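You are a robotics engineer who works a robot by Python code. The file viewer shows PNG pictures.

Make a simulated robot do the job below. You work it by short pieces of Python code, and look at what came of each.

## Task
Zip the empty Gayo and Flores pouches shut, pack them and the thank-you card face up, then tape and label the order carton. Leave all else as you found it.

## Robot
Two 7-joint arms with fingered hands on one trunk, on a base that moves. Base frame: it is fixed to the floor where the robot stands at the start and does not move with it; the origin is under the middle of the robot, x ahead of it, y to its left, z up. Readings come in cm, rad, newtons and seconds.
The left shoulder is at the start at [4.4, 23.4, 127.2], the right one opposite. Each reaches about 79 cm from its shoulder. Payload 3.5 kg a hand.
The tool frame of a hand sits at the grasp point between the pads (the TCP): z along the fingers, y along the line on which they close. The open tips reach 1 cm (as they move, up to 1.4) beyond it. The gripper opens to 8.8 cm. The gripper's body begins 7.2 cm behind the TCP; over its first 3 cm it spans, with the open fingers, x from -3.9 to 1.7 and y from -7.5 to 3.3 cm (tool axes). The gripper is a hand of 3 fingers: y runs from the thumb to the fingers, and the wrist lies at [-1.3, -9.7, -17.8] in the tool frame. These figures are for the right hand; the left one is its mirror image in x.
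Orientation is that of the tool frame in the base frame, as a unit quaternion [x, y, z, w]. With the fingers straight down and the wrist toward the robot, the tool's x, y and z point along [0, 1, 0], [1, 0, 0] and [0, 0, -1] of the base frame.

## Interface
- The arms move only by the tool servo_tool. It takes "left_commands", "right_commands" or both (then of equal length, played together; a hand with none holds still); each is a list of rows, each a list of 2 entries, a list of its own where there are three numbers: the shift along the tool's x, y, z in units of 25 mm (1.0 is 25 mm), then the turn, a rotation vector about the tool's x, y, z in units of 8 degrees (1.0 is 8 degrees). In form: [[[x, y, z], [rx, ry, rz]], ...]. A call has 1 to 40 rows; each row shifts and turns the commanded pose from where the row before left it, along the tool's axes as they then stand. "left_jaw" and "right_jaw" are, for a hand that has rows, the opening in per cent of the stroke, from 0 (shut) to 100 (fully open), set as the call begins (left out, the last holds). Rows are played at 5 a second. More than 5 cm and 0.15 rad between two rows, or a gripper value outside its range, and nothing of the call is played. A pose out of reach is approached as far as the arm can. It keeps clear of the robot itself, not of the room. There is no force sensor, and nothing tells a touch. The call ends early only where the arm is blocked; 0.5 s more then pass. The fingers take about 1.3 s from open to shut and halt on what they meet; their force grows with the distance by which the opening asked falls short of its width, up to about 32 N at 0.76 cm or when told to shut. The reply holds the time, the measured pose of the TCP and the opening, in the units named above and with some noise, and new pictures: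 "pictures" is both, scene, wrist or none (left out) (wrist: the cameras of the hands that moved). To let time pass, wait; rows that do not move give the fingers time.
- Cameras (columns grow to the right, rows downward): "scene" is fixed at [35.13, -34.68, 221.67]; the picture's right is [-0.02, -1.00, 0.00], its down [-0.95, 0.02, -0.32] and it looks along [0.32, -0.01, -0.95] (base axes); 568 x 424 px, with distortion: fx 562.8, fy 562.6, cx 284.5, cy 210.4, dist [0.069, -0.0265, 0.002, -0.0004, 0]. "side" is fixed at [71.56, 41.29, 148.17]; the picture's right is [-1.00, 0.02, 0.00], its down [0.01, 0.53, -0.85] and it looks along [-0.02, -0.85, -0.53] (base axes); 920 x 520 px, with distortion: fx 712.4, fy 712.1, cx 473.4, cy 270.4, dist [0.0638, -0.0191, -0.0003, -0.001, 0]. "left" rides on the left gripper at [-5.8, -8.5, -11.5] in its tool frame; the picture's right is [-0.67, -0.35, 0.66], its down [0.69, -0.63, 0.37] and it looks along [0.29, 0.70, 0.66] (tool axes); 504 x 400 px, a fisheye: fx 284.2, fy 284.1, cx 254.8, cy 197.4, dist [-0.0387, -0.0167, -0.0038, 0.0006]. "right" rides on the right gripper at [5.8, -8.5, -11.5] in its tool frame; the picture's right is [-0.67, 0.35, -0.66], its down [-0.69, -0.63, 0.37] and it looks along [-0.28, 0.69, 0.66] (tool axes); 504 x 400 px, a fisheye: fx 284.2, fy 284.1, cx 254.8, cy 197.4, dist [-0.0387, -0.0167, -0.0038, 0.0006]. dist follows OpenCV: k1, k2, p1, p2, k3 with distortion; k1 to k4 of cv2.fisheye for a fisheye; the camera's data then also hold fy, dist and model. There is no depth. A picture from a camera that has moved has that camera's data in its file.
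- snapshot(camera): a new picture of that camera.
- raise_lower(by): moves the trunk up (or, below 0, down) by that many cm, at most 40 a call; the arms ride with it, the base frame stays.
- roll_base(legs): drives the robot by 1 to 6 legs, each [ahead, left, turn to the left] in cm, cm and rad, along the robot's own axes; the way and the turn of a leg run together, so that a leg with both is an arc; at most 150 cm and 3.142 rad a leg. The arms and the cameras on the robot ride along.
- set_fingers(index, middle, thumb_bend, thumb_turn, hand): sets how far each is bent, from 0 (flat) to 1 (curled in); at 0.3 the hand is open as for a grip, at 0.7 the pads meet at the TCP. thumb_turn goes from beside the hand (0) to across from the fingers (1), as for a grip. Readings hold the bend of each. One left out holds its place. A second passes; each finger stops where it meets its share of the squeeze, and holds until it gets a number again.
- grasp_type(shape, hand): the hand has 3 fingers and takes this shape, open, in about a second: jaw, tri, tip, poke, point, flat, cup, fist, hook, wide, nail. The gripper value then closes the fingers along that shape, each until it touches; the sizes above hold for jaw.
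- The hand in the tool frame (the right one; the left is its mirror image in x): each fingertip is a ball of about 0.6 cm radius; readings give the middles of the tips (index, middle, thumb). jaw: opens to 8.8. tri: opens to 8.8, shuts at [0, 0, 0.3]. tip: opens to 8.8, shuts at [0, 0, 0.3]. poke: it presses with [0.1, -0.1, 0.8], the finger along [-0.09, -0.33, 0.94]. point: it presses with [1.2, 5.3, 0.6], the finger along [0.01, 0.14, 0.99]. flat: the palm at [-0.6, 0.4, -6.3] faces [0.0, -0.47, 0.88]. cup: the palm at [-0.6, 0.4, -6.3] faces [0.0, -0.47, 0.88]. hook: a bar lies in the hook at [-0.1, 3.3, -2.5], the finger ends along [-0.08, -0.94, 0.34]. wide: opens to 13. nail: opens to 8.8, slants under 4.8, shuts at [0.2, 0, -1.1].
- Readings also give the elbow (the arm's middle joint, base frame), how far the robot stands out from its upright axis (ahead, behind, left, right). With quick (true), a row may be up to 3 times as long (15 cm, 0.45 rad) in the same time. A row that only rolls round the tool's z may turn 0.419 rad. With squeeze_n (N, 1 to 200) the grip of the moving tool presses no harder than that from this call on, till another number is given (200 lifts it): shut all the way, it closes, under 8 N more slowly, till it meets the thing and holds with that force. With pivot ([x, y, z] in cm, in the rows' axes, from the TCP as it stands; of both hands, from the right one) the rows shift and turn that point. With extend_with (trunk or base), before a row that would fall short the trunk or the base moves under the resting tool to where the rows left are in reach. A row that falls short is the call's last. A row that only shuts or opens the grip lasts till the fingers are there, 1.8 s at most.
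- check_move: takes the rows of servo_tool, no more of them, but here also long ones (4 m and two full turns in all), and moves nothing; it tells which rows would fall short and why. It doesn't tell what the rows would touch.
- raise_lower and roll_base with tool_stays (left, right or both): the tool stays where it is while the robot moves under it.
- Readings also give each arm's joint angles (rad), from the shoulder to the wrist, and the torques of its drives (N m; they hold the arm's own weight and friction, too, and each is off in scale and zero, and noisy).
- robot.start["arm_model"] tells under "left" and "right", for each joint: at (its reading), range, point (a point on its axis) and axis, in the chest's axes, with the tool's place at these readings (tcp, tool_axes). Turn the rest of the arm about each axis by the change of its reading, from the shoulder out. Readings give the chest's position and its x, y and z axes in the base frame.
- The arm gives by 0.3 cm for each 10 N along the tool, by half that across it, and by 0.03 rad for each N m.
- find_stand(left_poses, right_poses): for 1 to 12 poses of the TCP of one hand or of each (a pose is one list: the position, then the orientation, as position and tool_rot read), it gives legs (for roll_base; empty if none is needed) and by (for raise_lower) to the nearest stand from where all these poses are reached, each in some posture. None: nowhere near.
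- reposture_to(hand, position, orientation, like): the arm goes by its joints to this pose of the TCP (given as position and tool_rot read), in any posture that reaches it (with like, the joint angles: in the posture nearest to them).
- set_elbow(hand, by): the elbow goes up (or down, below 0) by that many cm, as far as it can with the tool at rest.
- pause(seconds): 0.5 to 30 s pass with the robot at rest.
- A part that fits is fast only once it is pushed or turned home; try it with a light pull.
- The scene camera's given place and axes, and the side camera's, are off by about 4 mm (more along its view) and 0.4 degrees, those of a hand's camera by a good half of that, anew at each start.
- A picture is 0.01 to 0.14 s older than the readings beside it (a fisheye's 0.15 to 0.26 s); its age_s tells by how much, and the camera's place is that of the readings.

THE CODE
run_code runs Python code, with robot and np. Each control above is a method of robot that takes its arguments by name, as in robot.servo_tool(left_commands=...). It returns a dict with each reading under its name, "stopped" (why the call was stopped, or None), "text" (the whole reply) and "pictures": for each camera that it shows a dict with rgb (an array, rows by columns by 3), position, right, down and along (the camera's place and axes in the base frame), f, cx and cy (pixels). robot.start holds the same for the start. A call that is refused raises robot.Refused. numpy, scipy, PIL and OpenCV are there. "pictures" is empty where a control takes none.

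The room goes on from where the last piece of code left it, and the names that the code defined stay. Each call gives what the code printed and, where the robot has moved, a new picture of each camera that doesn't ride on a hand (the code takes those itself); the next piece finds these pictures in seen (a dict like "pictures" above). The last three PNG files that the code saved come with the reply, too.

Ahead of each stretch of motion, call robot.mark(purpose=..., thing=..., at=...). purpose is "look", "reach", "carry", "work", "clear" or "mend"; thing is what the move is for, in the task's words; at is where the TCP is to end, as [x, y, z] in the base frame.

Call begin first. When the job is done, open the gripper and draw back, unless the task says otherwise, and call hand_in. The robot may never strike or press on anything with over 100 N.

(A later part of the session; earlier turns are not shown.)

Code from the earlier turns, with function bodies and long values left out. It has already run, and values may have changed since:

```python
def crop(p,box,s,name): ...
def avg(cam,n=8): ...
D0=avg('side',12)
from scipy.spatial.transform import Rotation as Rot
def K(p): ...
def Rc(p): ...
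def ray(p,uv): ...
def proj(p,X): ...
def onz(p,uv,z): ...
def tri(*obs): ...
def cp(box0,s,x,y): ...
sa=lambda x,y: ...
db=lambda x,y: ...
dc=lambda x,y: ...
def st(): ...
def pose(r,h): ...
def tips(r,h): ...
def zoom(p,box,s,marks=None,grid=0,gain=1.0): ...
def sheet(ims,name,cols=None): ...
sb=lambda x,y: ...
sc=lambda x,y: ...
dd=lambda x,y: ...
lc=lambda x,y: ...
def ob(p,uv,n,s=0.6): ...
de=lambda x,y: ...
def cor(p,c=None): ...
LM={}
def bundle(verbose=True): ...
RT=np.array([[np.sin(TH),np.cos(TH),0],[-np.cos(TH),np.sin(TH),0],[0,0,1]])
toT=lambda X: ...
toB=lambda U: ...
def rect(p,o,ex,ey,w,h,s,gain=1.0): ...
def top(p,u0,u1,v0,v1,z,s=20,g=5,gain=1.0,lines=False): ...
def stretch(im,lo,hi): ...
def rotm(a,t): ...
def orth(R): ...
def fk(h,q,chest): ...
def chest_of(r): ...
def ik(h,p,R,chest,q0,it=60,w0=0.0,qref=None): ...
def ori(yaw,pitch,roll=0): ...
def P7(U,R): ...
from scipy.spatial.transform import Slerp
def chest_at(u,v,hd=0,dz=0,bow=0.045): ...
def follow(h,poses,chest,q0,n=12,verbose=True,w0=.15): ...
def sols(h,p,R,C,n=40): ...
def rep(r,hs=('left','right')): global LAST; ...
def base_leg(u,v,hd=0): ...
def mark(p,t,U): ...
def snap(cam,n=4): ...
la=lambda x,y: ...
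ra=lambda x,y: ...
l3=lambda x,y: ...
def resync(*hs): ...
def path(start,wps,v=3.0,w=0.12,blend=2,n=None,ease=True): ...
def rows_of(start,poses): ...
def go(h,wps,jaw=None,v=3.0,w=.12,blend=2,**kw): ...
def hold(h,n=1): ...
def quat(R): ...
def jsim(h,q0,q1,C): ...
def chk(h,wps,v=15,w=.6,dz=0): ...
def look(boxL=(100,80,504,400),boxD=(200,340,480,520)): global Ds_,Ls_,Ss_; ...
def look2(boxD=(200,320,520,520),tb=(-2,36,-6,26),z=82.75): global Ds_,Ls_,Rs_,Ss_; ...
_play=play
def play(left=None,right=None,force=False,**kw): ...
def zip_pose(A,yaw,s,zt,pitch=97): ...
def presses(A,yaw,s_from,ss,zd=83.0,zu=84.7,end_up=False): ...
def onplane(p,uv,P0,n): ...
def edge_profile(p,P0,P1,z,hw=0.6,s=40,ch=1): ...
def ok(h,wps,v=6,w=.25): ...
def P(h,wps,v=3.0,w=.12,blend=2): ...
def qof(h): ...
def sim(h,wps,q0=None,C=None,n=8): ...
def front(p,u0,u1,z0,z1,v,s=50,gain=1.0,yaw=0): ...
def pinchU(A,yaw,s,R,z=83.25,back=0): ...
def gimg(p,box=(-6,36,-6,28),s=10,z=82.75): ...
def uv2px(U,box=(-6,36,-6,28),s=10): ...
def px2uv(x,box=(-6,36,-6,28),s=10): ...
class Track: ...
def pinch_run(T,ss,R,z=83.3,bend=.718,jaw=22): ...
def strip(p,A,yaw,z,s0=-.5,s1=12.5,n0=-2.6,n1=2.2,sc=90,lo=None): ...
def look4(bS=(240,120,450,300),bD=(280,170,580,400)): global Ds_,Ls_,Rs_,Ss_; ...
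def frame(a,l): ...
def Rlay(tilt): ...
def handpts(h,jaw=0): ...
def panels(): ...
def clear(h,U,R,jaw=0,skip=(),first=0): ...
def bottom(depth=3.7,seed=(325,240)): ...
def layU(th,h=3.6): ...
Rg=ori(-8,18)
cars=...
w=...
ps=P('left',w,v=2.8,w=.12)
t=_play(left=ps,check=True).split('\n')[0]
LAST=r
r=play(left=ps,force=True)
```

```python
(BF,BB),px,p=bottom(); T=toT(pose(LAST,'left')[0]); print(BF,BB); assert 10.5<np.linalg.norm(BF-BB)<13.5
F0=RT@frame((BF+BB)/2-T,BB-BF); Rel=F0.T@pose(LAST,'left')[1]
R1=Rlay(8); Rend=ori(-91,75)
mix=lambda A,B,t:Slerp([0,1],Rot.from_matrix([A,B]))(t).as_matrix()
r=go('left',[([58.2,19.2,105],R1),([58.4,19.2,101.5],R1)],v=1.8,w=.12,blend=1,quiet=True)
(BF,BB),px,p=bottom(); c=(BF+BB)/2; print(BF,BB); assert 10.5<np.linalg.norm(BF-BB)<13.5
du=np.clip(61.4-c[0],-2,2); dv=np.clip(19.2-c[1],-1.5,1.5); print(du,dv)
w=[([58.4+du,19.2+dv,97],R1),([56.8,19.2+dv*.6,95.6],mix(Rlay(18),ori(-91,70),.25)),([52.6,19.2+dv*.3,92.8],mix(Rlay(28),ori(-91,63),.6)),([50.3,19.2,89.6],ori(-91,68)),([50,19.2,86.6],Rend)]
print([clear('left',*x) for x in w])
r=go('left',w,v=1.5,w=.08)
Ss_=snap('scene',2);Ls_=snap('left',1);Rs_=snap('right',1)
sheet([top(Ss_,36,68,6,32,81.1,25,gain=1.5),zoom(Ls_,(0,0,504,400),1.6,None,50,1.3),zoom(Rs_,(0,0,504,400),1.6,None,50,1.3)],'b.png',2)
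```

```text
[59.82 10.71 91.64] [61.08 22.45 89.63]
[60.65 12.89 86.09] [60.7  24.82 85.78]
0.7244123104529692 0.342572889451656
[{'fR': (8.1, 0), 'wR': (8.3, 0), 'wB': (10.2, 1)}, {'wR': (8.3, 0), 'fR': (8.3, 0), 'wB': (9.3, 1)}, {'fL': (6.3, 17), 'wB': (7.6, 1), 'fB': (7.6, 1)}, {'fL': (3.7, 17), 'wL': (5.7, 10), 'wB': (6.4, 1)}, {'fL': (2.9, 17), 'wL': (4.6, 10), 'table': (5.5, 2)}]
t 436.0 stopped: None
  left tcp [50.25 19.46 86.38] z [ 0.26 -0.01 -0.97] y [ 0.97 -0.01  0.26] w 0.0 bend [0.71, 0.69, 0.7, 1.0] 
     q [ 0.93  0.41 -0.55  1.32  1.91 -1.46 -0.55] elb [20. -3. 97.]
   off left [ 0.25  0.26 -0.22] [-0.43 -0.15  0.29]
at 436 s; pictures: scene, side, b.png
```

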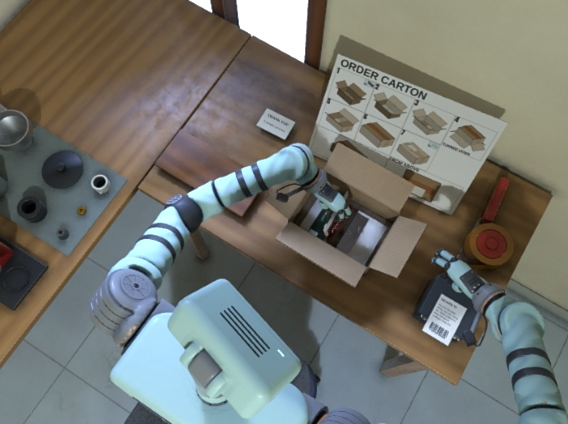

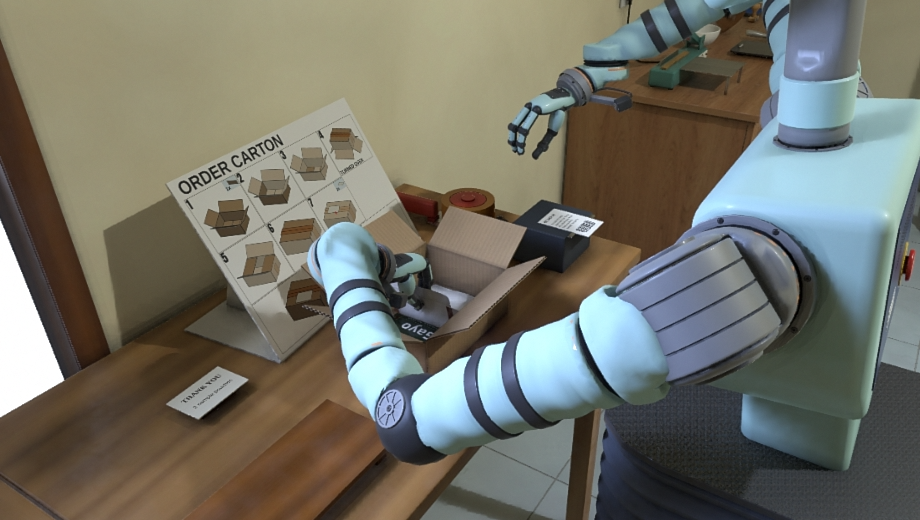

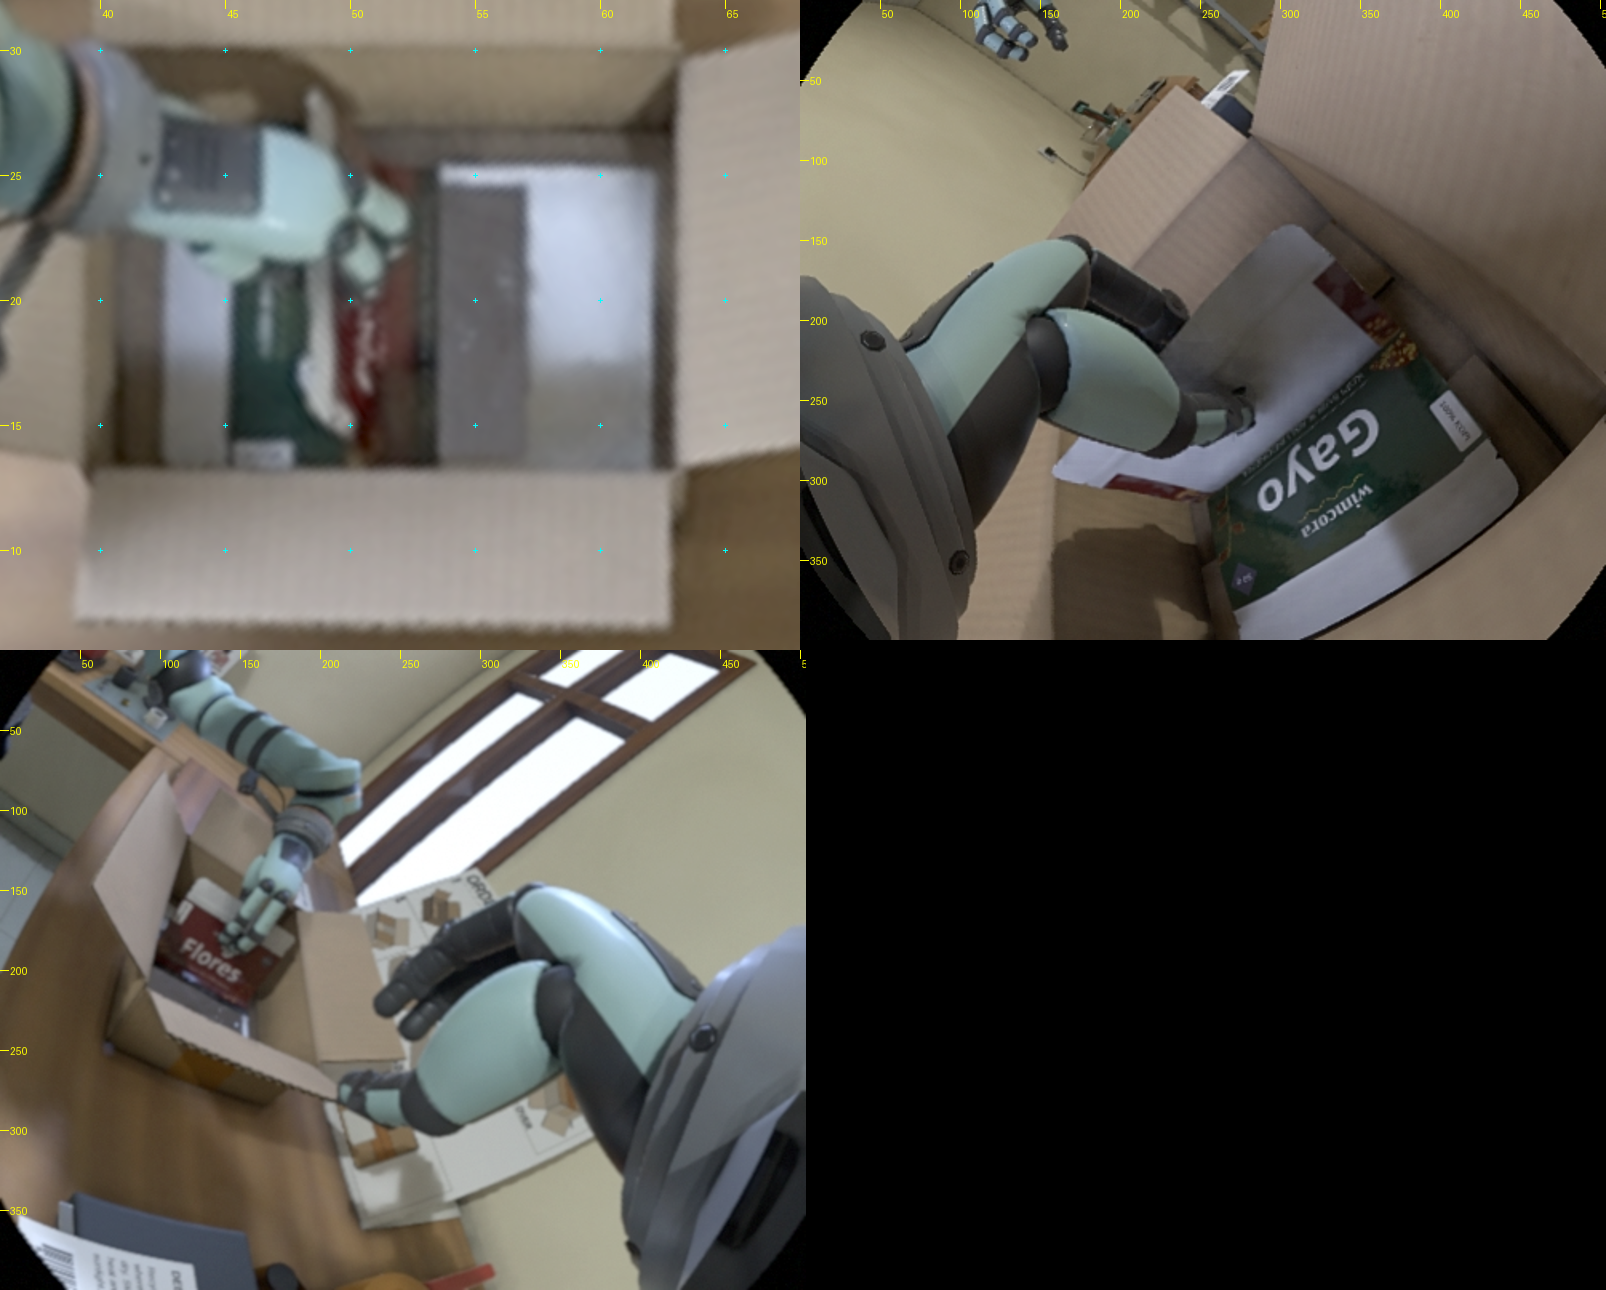

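```python
mark('clear','Flores pouch',[43,20,96])
r=play(left=hold('left',2)+P('left',[([47.6,19.3,86.8],ori(-89,79)),([45.6,19.4,90.3],ori(-88,78)),([43,20,96.5],ori(-78,79))],v=1.6),lj=30,quiet=True)
mark('reach','thank-you card',[21.9,34.9,82])
w=[([33,24,98],ori(-45,85)),([23,32,93],ori(-5,90)),([21.9,34.9,88],ori(3,90))]
print(ok('left',w+[([21.9,34.9,82],ori(3,90)),([21.9,34.9,88],ori(3,90)),([30,26,98],ori(-5,90)),([50,19.2,97],ori(-10,90)),([51.7,19.2,82.4],ori(-10,90))]))
r=go('left',w,v=3,w=.13,jaw=100,squeeze_n=200)
Ss_=snap('scene',3);Ls_=snap('left',4);Rs_=snap('right',1);Ds_=snap('side',3)
sheet([top(Ss_,36,68,6,32,81.1,25,gain=1.5),zoom(Ls_,(0,0,504,400),1.8,None,50,1.3),zoom(Rs_,(0,0,504,400),1.6,None,50,1.3),zoom(Ds_,(140,320,300,440),5.5,None,20)],'b.png',2)
```

```text
(True, [3, 6, 7, 8, 9, 12, 16, 19], 'every row is in reach')
t 443.7 stopped: None
  left tcp [22.29 34.94 87.66] z [ 0. -0. -1.] y [-0.05  1.   -0.  ] w 8.25 bend [0.3, 0.3, 0.35, 0.97] 
     q [ 1.03  0.73 -0.59  1.14  1.09 -1.31  0.87] elb [ 13.  -2. 104.]
   off left [ 0.39  0.04 -0.34] [-0.1 -0.2 -0. ]
at 444 s; pictures: scene, side, b.png
```

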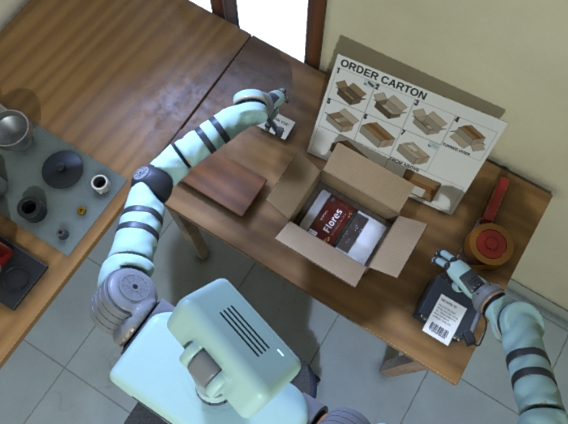

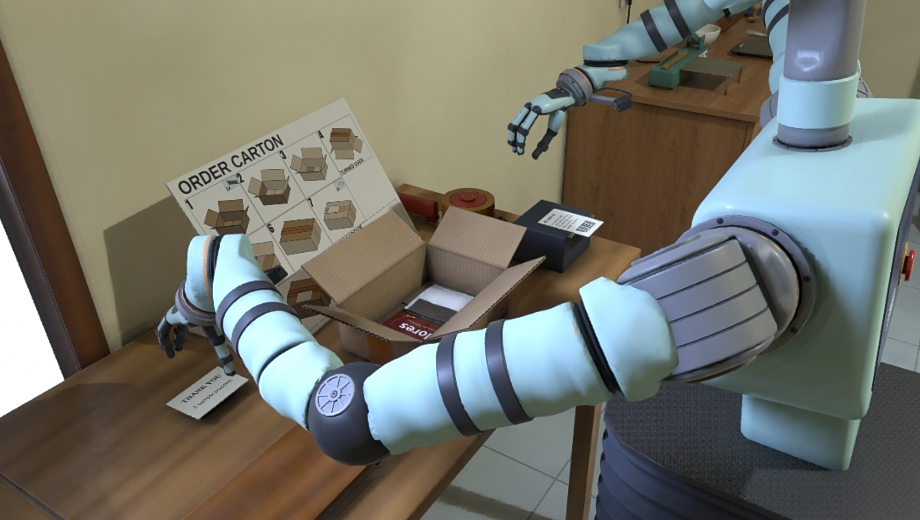

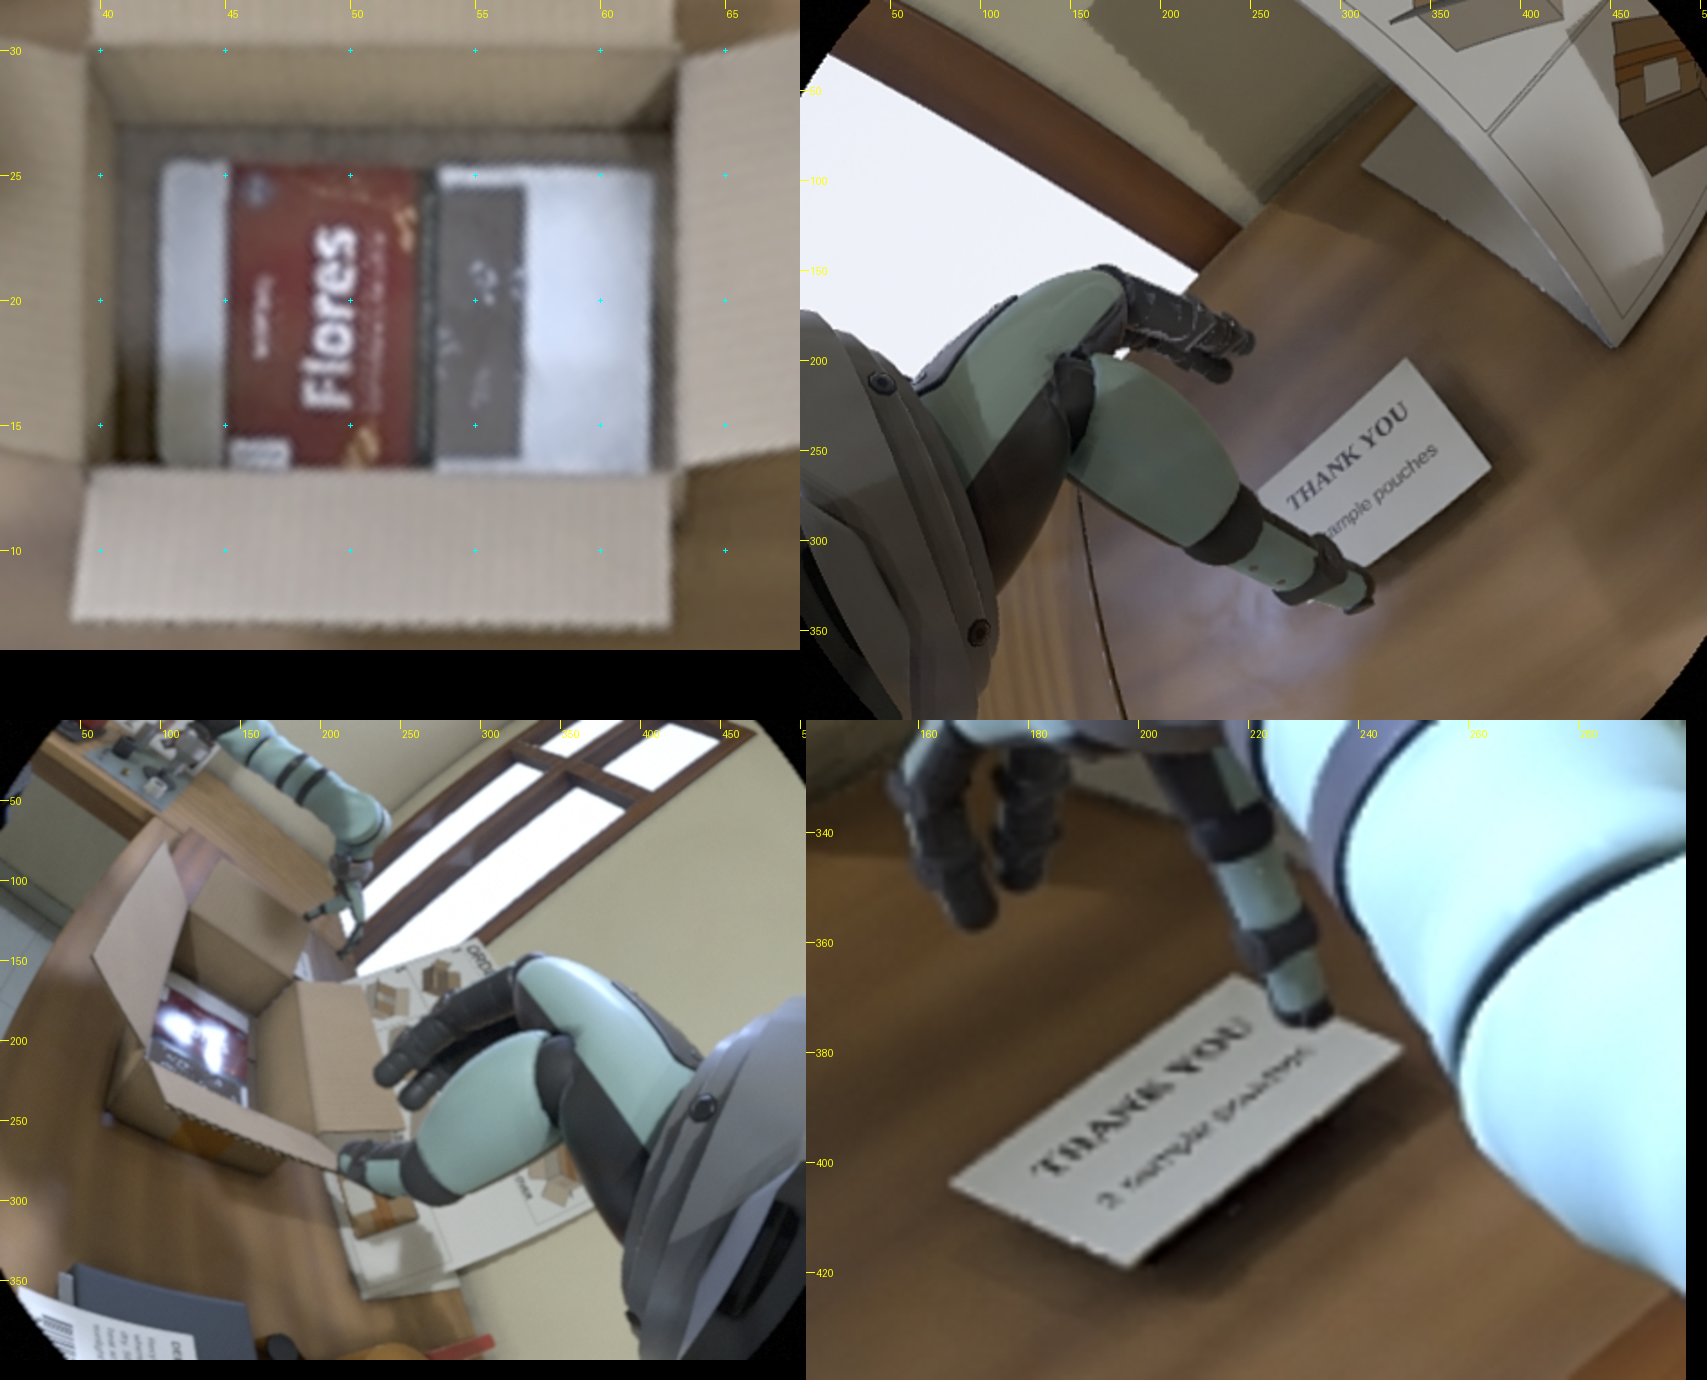

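```python
cL,cD,cS=cor(Ls_),cor(Ds_),cor(Ss_)
for k,o in {'TR':[(cL,(336.3,198.3)),(cD,(217,365.5))],'BR':[(cL,(384,259.3)),(cD,(248.7,379.2))]}.items():
    X,e=tri(*o); print(k,toT(X),e)
for z in (81.7,81.9):
    print(z,[toT(onz(cD,p,z)) for p in ((217,365.5),(248.7,379.2),(198,419.7),(165,403.8))])
ps=[robot.snapshot(camera='left') for i in range(8)]
print(ps[0].keys()); print(np.array([toT(pose(x,'left')[0]) for x in ps]).mean(0) if 'left_position' in ps[0] else None)
```

```text
TR [26.35 38.3  81.92] [0.6, 0.3]
BR [26.64 32.25 81.86] [0.1, 0.1]
81.7 [array([26.51, 38.61, 81.7 ]), array([26.76, 32.43, 81.7 ]), array([17.59, 31.89, 81.7 ]), array([17.35, 38.12, 81.7 ])]
81.9 [array([26.36, 38.39, 81.9 ]), array([26.61, 32.22, 81.9 ]), array([17.47, 31.69, 81.9 ]), array([17.23, 37.9 , 81.9 ])]
dict_keys(['stopped', 'text', 'taken', 'pictures'])
None
at 444 s; pictures: none, as the robot has not moved
```

```python
Rc_=ori(3.2,90)
r=go('left',[([21.7,34.93,84],Rc_),([21.7,34.93,82.27],Rc_,1.0)],v=2,jaw=86)
print(np.round([toT(x) for x in tips(r,'left')],2))
r=play(left=hold('left',1),lj=62,squeeze_n=4)
print(np.round([toT(x) for x in tips(r,'left')],2))
Ls_=snap('left',1);Ds_=snap('side',1)
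sheet([zoom(Ls_,(150,120,450,400),3,None,20,1.3),zoom(Ds_,(140,320,300,440),5.5,None,20)],'b.png',2)
```

```text
t 445.1 stopped: None
  left tcp [22.05 34.99 81.83] z [ 0. -0. -1.] y [-0.05  1.   -0.  ] w 7.34 bend [0.36, 0.36, 0.37, 0.98] 
     q [ 0.98  0.67 -0.62  1.04  1.   -1.15  0.8 ] elb [ 14.  -3. 102.]
   off left [ 0.35  0.06 -0.44] [-0.1 -0.2 -0.2]
[[22.34 39.37 81.55]
 [20.89 39.31 81.51]
 [22.33 30.62 81.62]]
t 446.2 stopped: None
  left tcp [22.03 34.98 81.84] z [ 0. -0. -1.] y [-0.05  1.   -0.  ] w 5.43 bend [0.44, 0.45, 0.45, 0.99] 
     q [ 0.98  0.67 -0.62  1.04  1.   -1.15  0.8 ] elb [ 14.  -3. 102.]
   off left [ 0.33  0.05 -0.43] [-0.1 -0.2 -0.2]
[[22.35 38.38 81.62]
 [20.87 38.34 81.51]
 [22.13 31.58 81.54]]
at 446 s; pictures: scene, side, b.png
```

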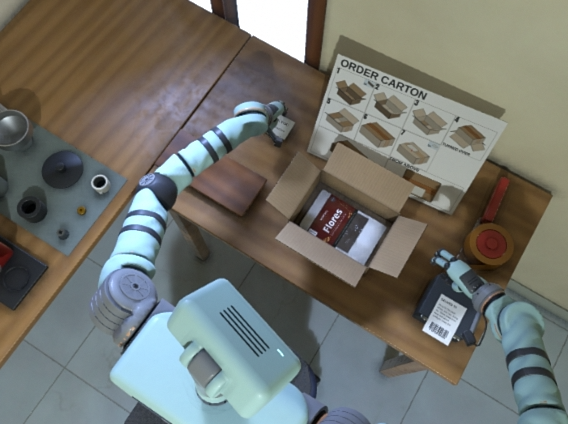

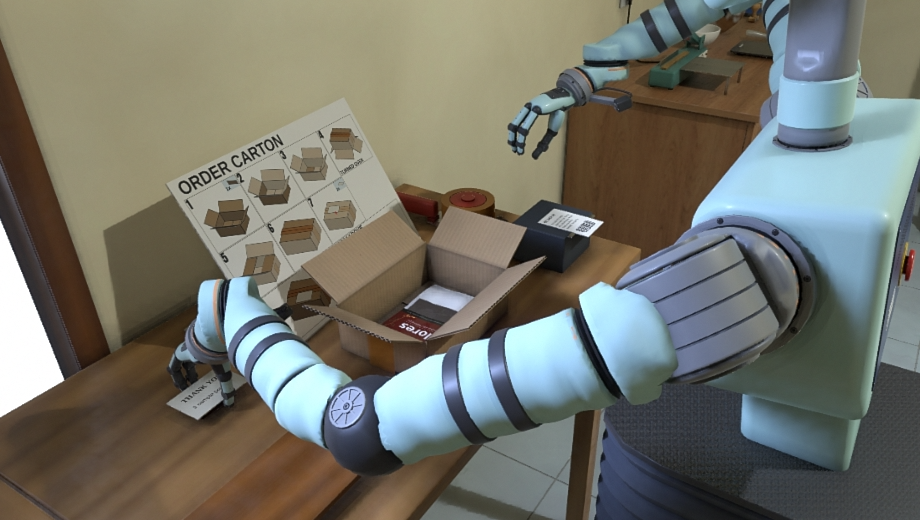

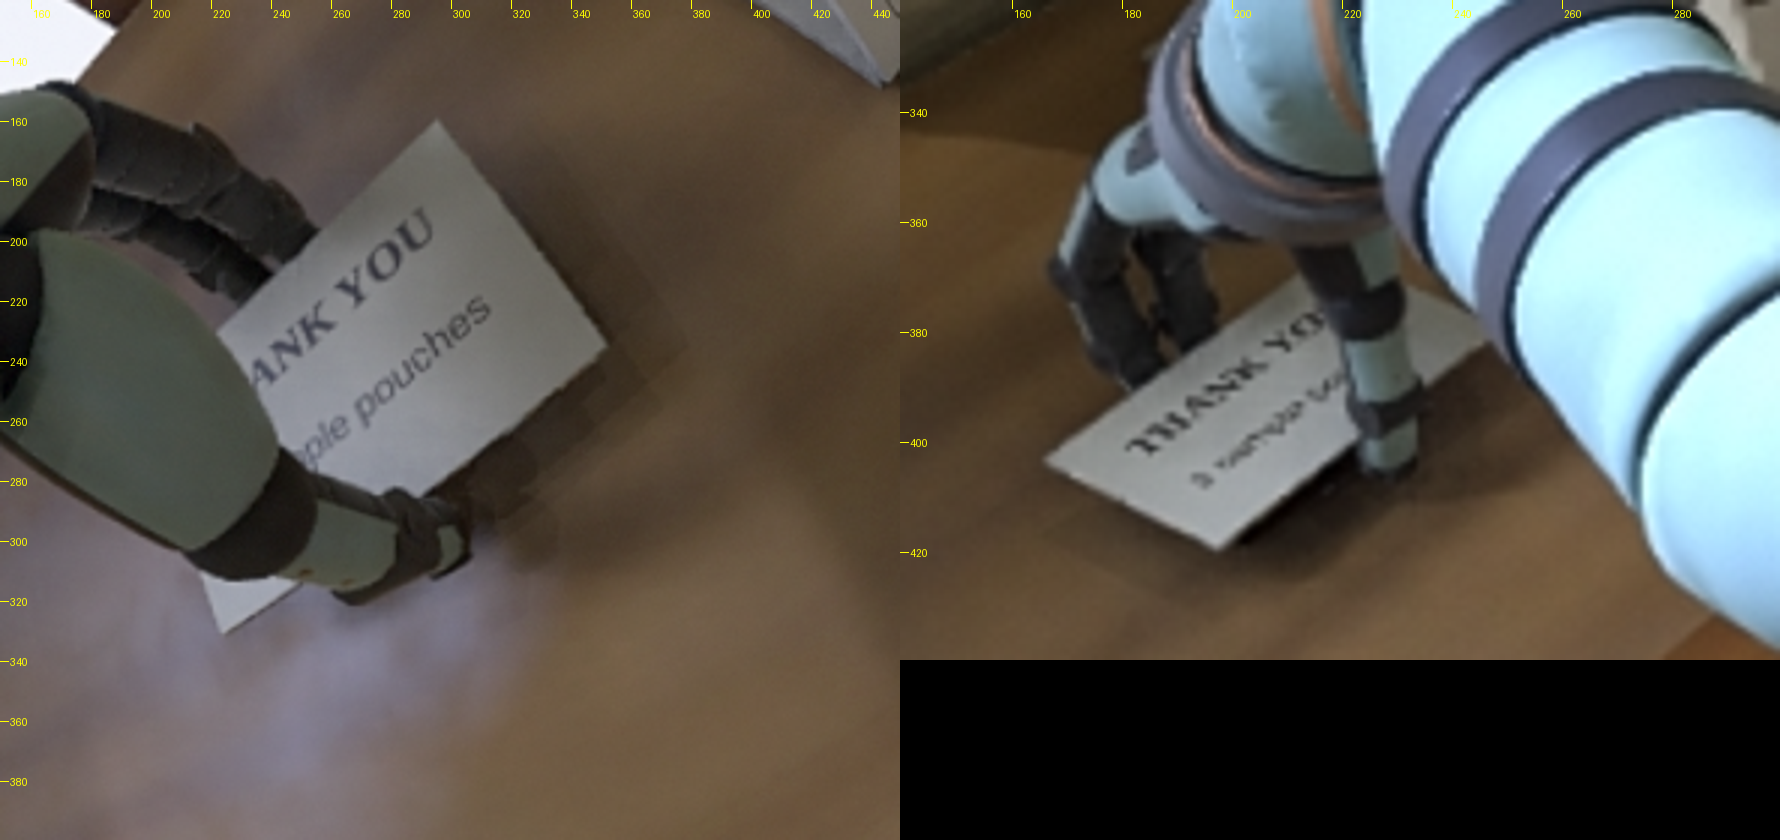

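```python
mark('carry','thank-you card',[51.7,19.2,82.5])
r=go('left',[([21.7,34.9,86.3],Rc_)],v=1.2)
Ls2=snap('left',1);Ds_=snap('side',1)
sheet([zoom(Ls2,(150,120,450,400),3,None,20,1.3),zoom(Ds_,(140,320,300,440),5.5,None,20)],'b.png',2)
```

```text
t 447.8 stopped: None
  left tcp [22.1  34.92 86.01] z [ 0. -0. -1.] y [-0.05  1.   -0.  ] w 5.3 bend [0.44, 0.45, 0.47, 0.99] 
     q [ 1.01  0.72 -0.59  1.12  1.06 -1.27  0.85] elb [ 13.  -3. 103.]
   off left [ 0.4   0.02 -0.29] [-0.1 -0.2 -0.2]
at 448 s; pictures: scene, side, b.png
```

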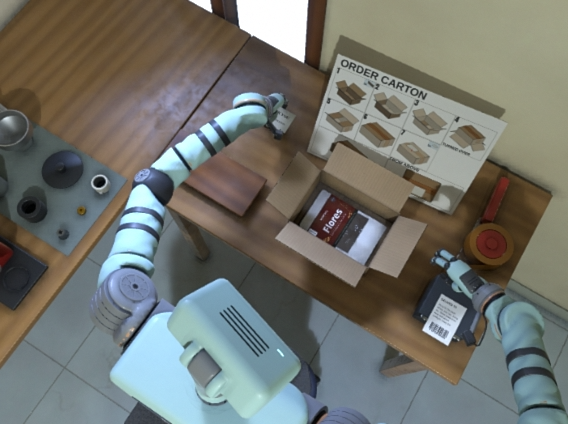

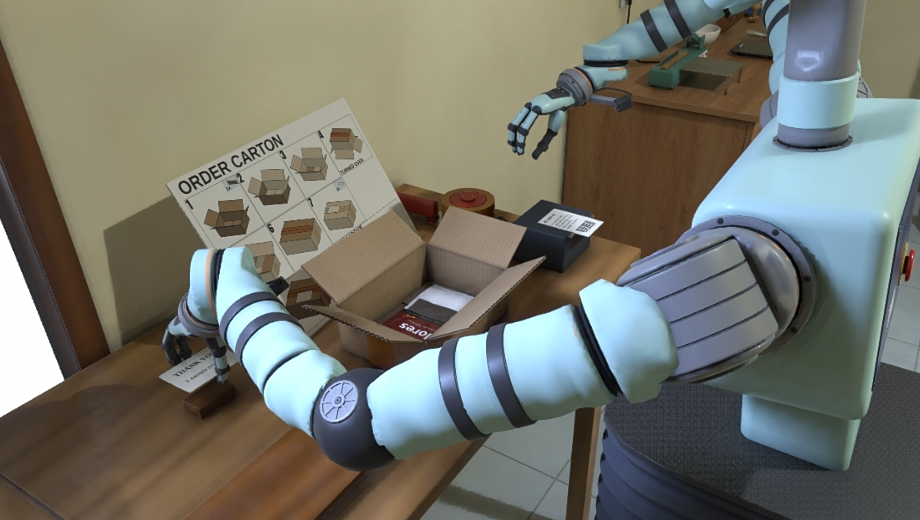

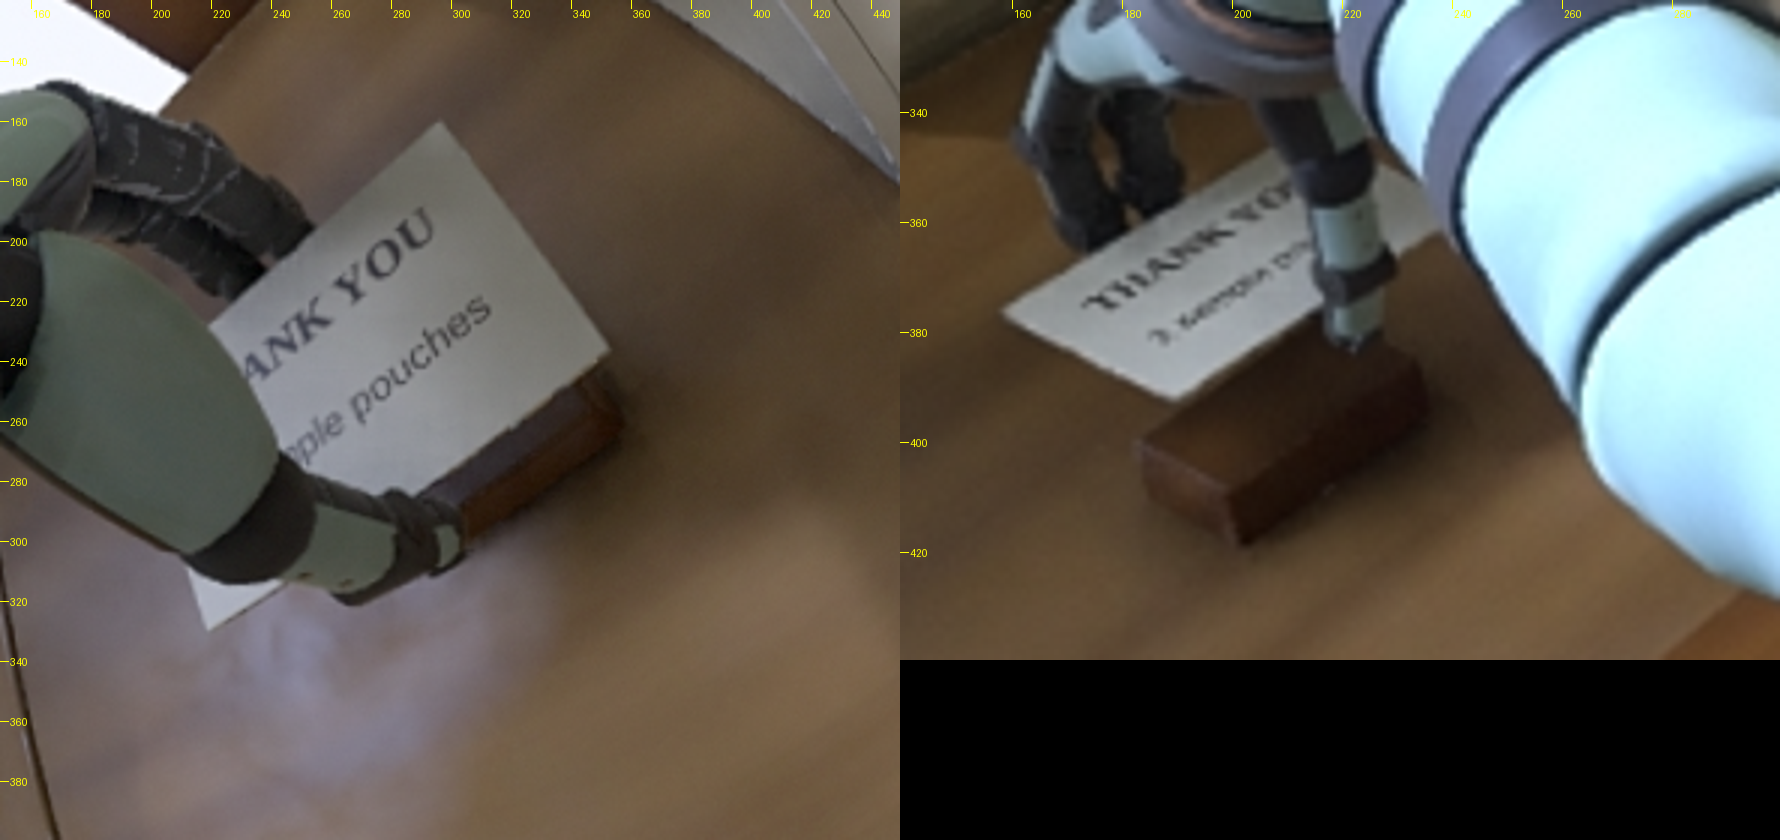

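```python
R=ori(-4,90)
w=[([23,31,94.5],ori(2,90)),([33,23,96],ori(0,90)),([48,19.4,95.5],R),([51.3,19.2,91],R),([51.4,19.2,84.5],R),([51.4,19.2,82.9],R,.9)]
print([clear('left',x[0],x[1],62) for x in w])
r=go('left',w,v=2.0,blend=3)
Ss_=snap('scene',1);Ls_=snap('left',1)
sheet([top(Ss_,36,68,6,32,81.1,25,gain=1.5),zoom(Ls_,(0,0,504,400),1.8,None,50,1.3)],'b.png',2)
```

```text
[{'sign': (9.9, 3), 'fL': (10.1, 2), 'table': (13.6, 0)}, {'fL': (2.6, 0), 'fB': (9.1, 0), 'wL': (9.5, 0)}, {'wB': (7.5, 1), 'fB': (7.5, 1), 'wF': (7.8, 2)}, {'wF': (4.5, 9), 'wB': (4.5, 1), 'fF': (4.5, 9)}, {'wB': (2.3, 7), 'fB': (2.4, 7), 'wF': (2.6, 9)}, {'table': (2.0, 0), 'wB': (2.3, 7), 'wF': (2.6, 9)}]
t 454.7 stopped: None
  left tcp [51.82 19.46 82.82] z [ 0.01 -0.   -1.  ] y [ 0.07  1.   -0.  ] w 5.3 bend [0.45, 0.46, 0.47, 0.99] 
     q [ 1.03  0.36 -1.    1.6   0.9  -1.75  1.71] elb [23. -2. 98.]
   off left [ 0.42  0.26 -0.08] [-0.23 -0.4  -0.18]
at 455 s; pictures: scene, side, b.png
```

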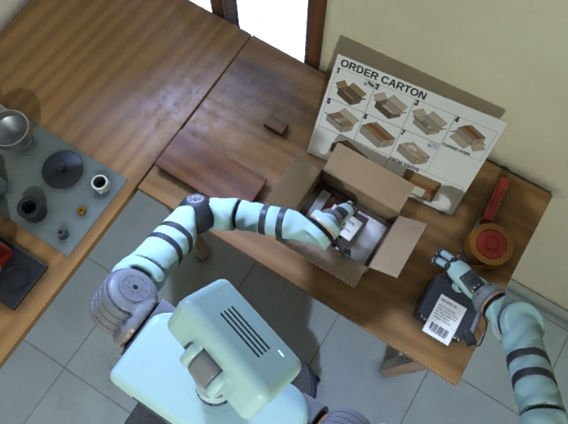

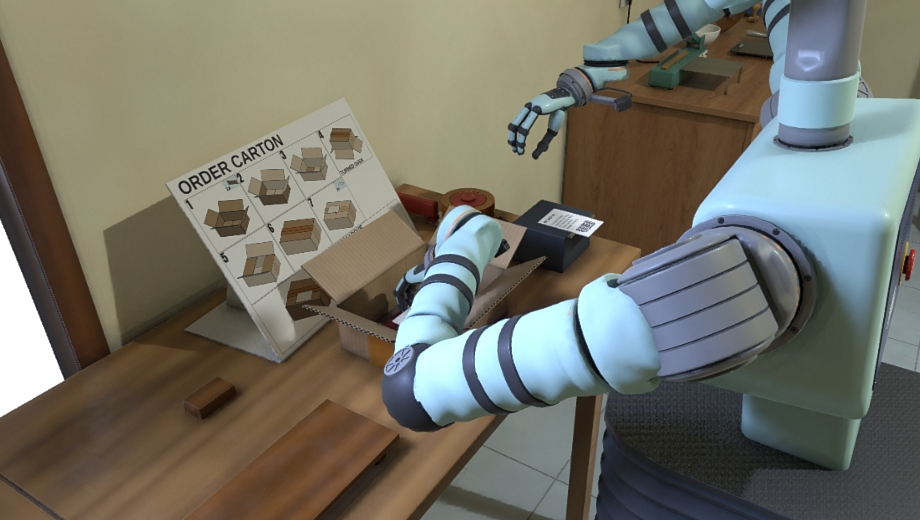

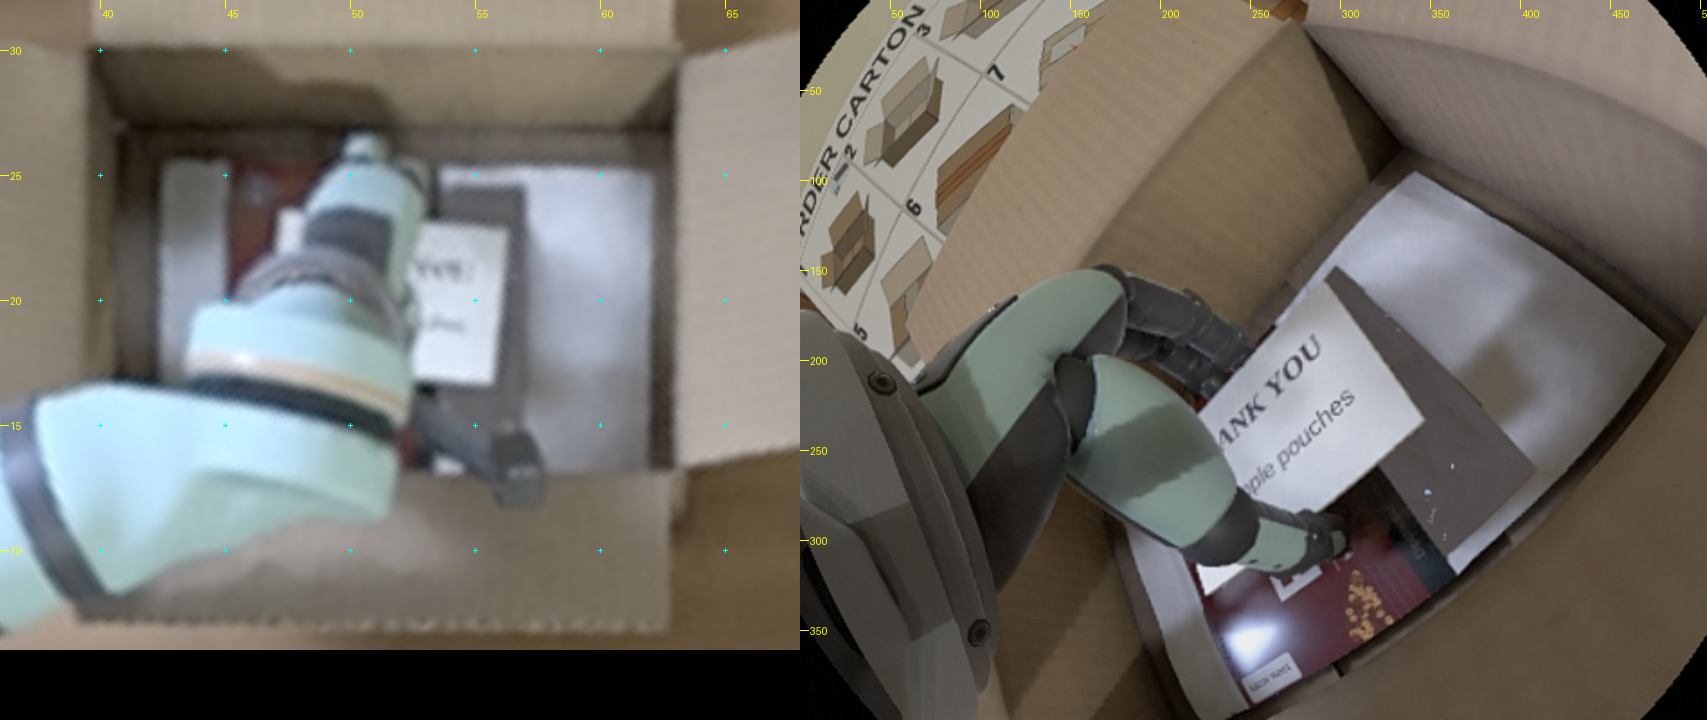

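```python
mark('clear','thank-you card',[48,19,97])
r=go('left',[([51.4,19.2,83.25],R)],v=.5,blend=0,quiet=True)
r=play(left=hold('left',2),lj=84,squeeze_n=200,quiet=True)
Lx=snap('left',1)
r=go('left',[([51.4,19.2,88],R,1.6),([49,19.2,96],ori(-12,88))],v=2.5)
Ss_=snap('scene',2);Ls_=snap('left',2);Rs_=snap('right',2)
sheet([zoom(Lx,(0,0,504,400),1.6,None,50,1.3),zoom(Ls_,(0,0,504,400),1.6,None,50,1.3),zoom(Rs_,(0,0,504,400),1.6,None,50,1.3),top(Ss_,36,68,6,32,81.1,25,gain=1.5)],'b.png',2)
```

```text
t 459.1 stopped: None
  left tcp [49.19 19.15 96.03] z [ 0.01  0.03 -1.  ] y [0.21 0.98 0.03] w 7.27 bend [0.37, 0.37, 0.37, 0.98] 
     q [ 1.17  0.51 -0.81  1.85  1.25 -1.99  1.67] elb [ 20.   0. 104.]
   off left [ 0.19 -0.05  0.03] [-0.28 -0.17 -0.08]
at 459 s; pictures: scene, side, b.png
```

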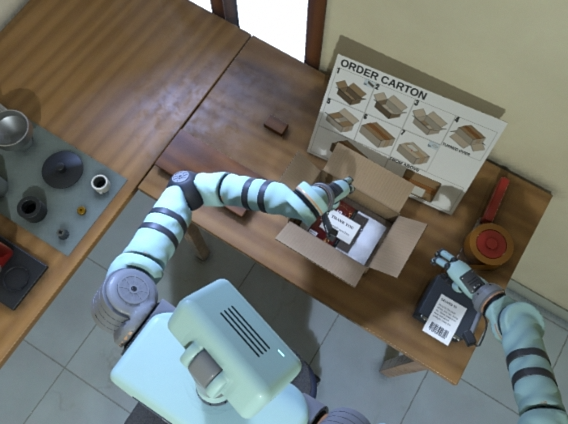

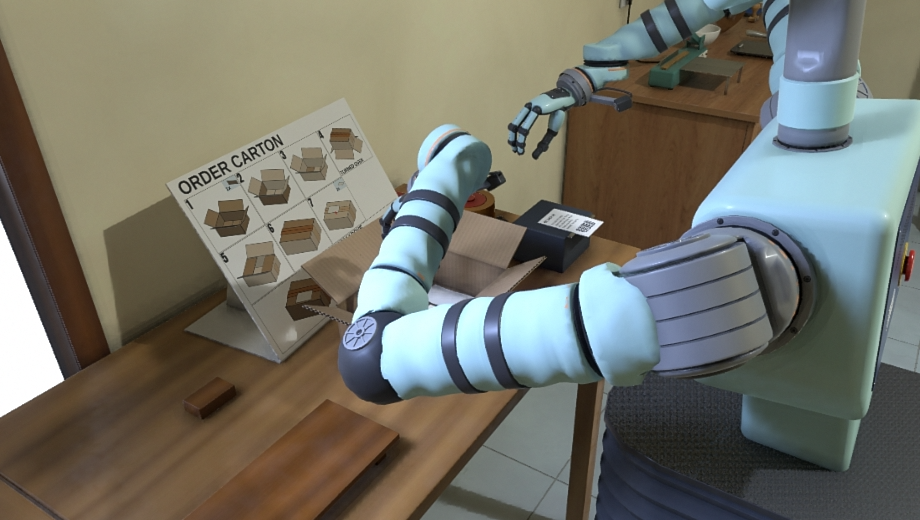

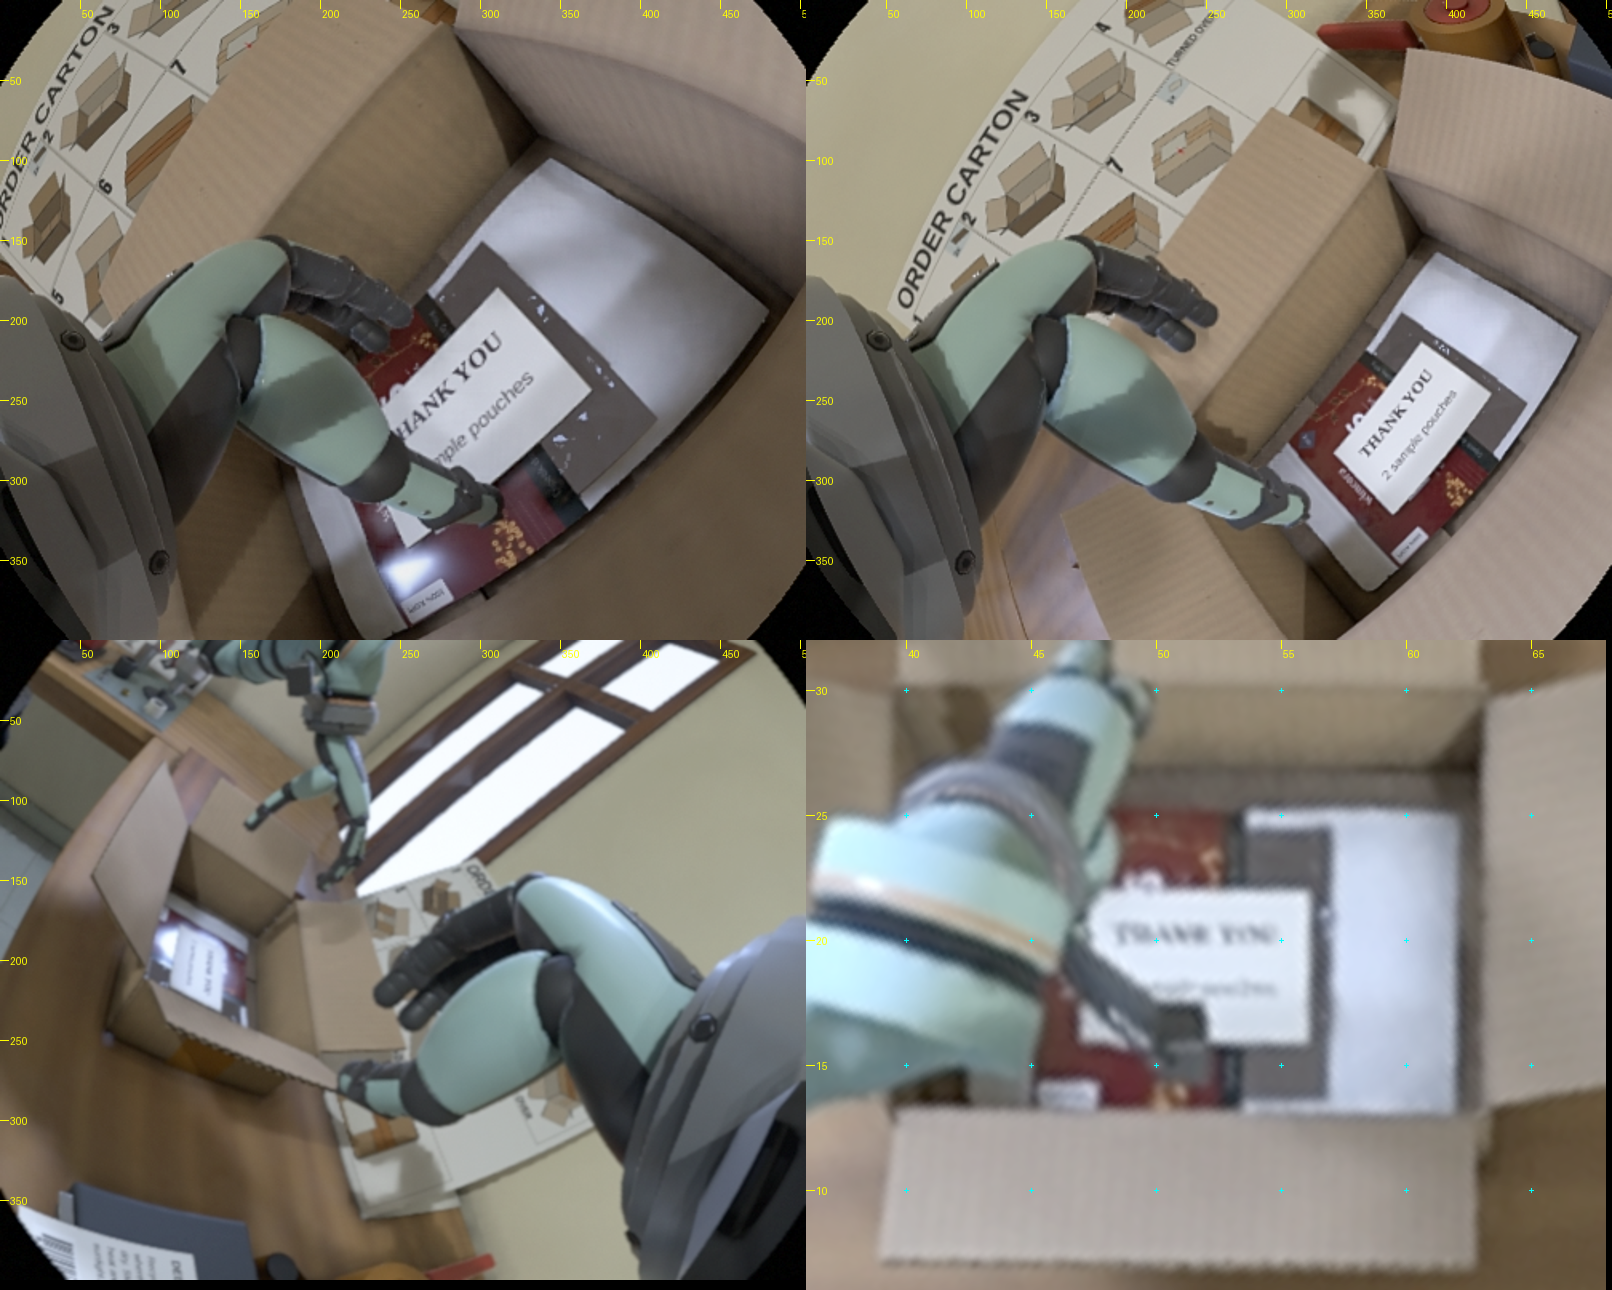

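```python
Ds_=snap('side',8);Ss_=snap('scene',8);Ls_=snap('left',8);Rs_=snap('right',8)
o=toB([31.6,48,106]); ex=toB([75,37,80])-toB([33,33,80]); ey=toB([33,33,80])-o; W=np.linalg.norm(ex); H=np.linalg.norm(ey); ex/=W; ey/=H
sheet([rect(Ss_,o-ex*2-ey*2,ex,ey,W+4,H+4,22),rect(D0,o-ex*2-ey*2,ex,ey,W+4,H+4,22)],'b.png',2)
sheet([rect(Ls_,o-ex*2-ey*2,ex,ey,W+4,H+4,30)],'c.png')
print(LM.keys() if hasattr(LM,'keys') else LM)
```

```text
dict_keys(['box foot FL', 'box rim BL', 'box rim BR', 'box rim FL', 'box rim FR', 'card BL', 'card BR', 'card TL', 'card TR', 'fl BL', 'fl BR', 'fl win BL', 'fl win BR', 'flapB L', 'flapB R', 'flapF L', 'flapF R', 'flapL B', 'flapL F', 'flapR B', 'flapR F', 'ga BL', 'ga BR', 'ga win BL', 'ga win BR', 'label BL', 'label BR', 'label FL', 'label FR', 'roll', 'sign BL', 'sign TL', 'sign TR', 'table BR', 'table FL', 'table FR', 'blade', 'h end', 'h root', 'pr BL', 'pr BR', 'roller', 'sign BR'])
at 459 s; pictures: c.png
```

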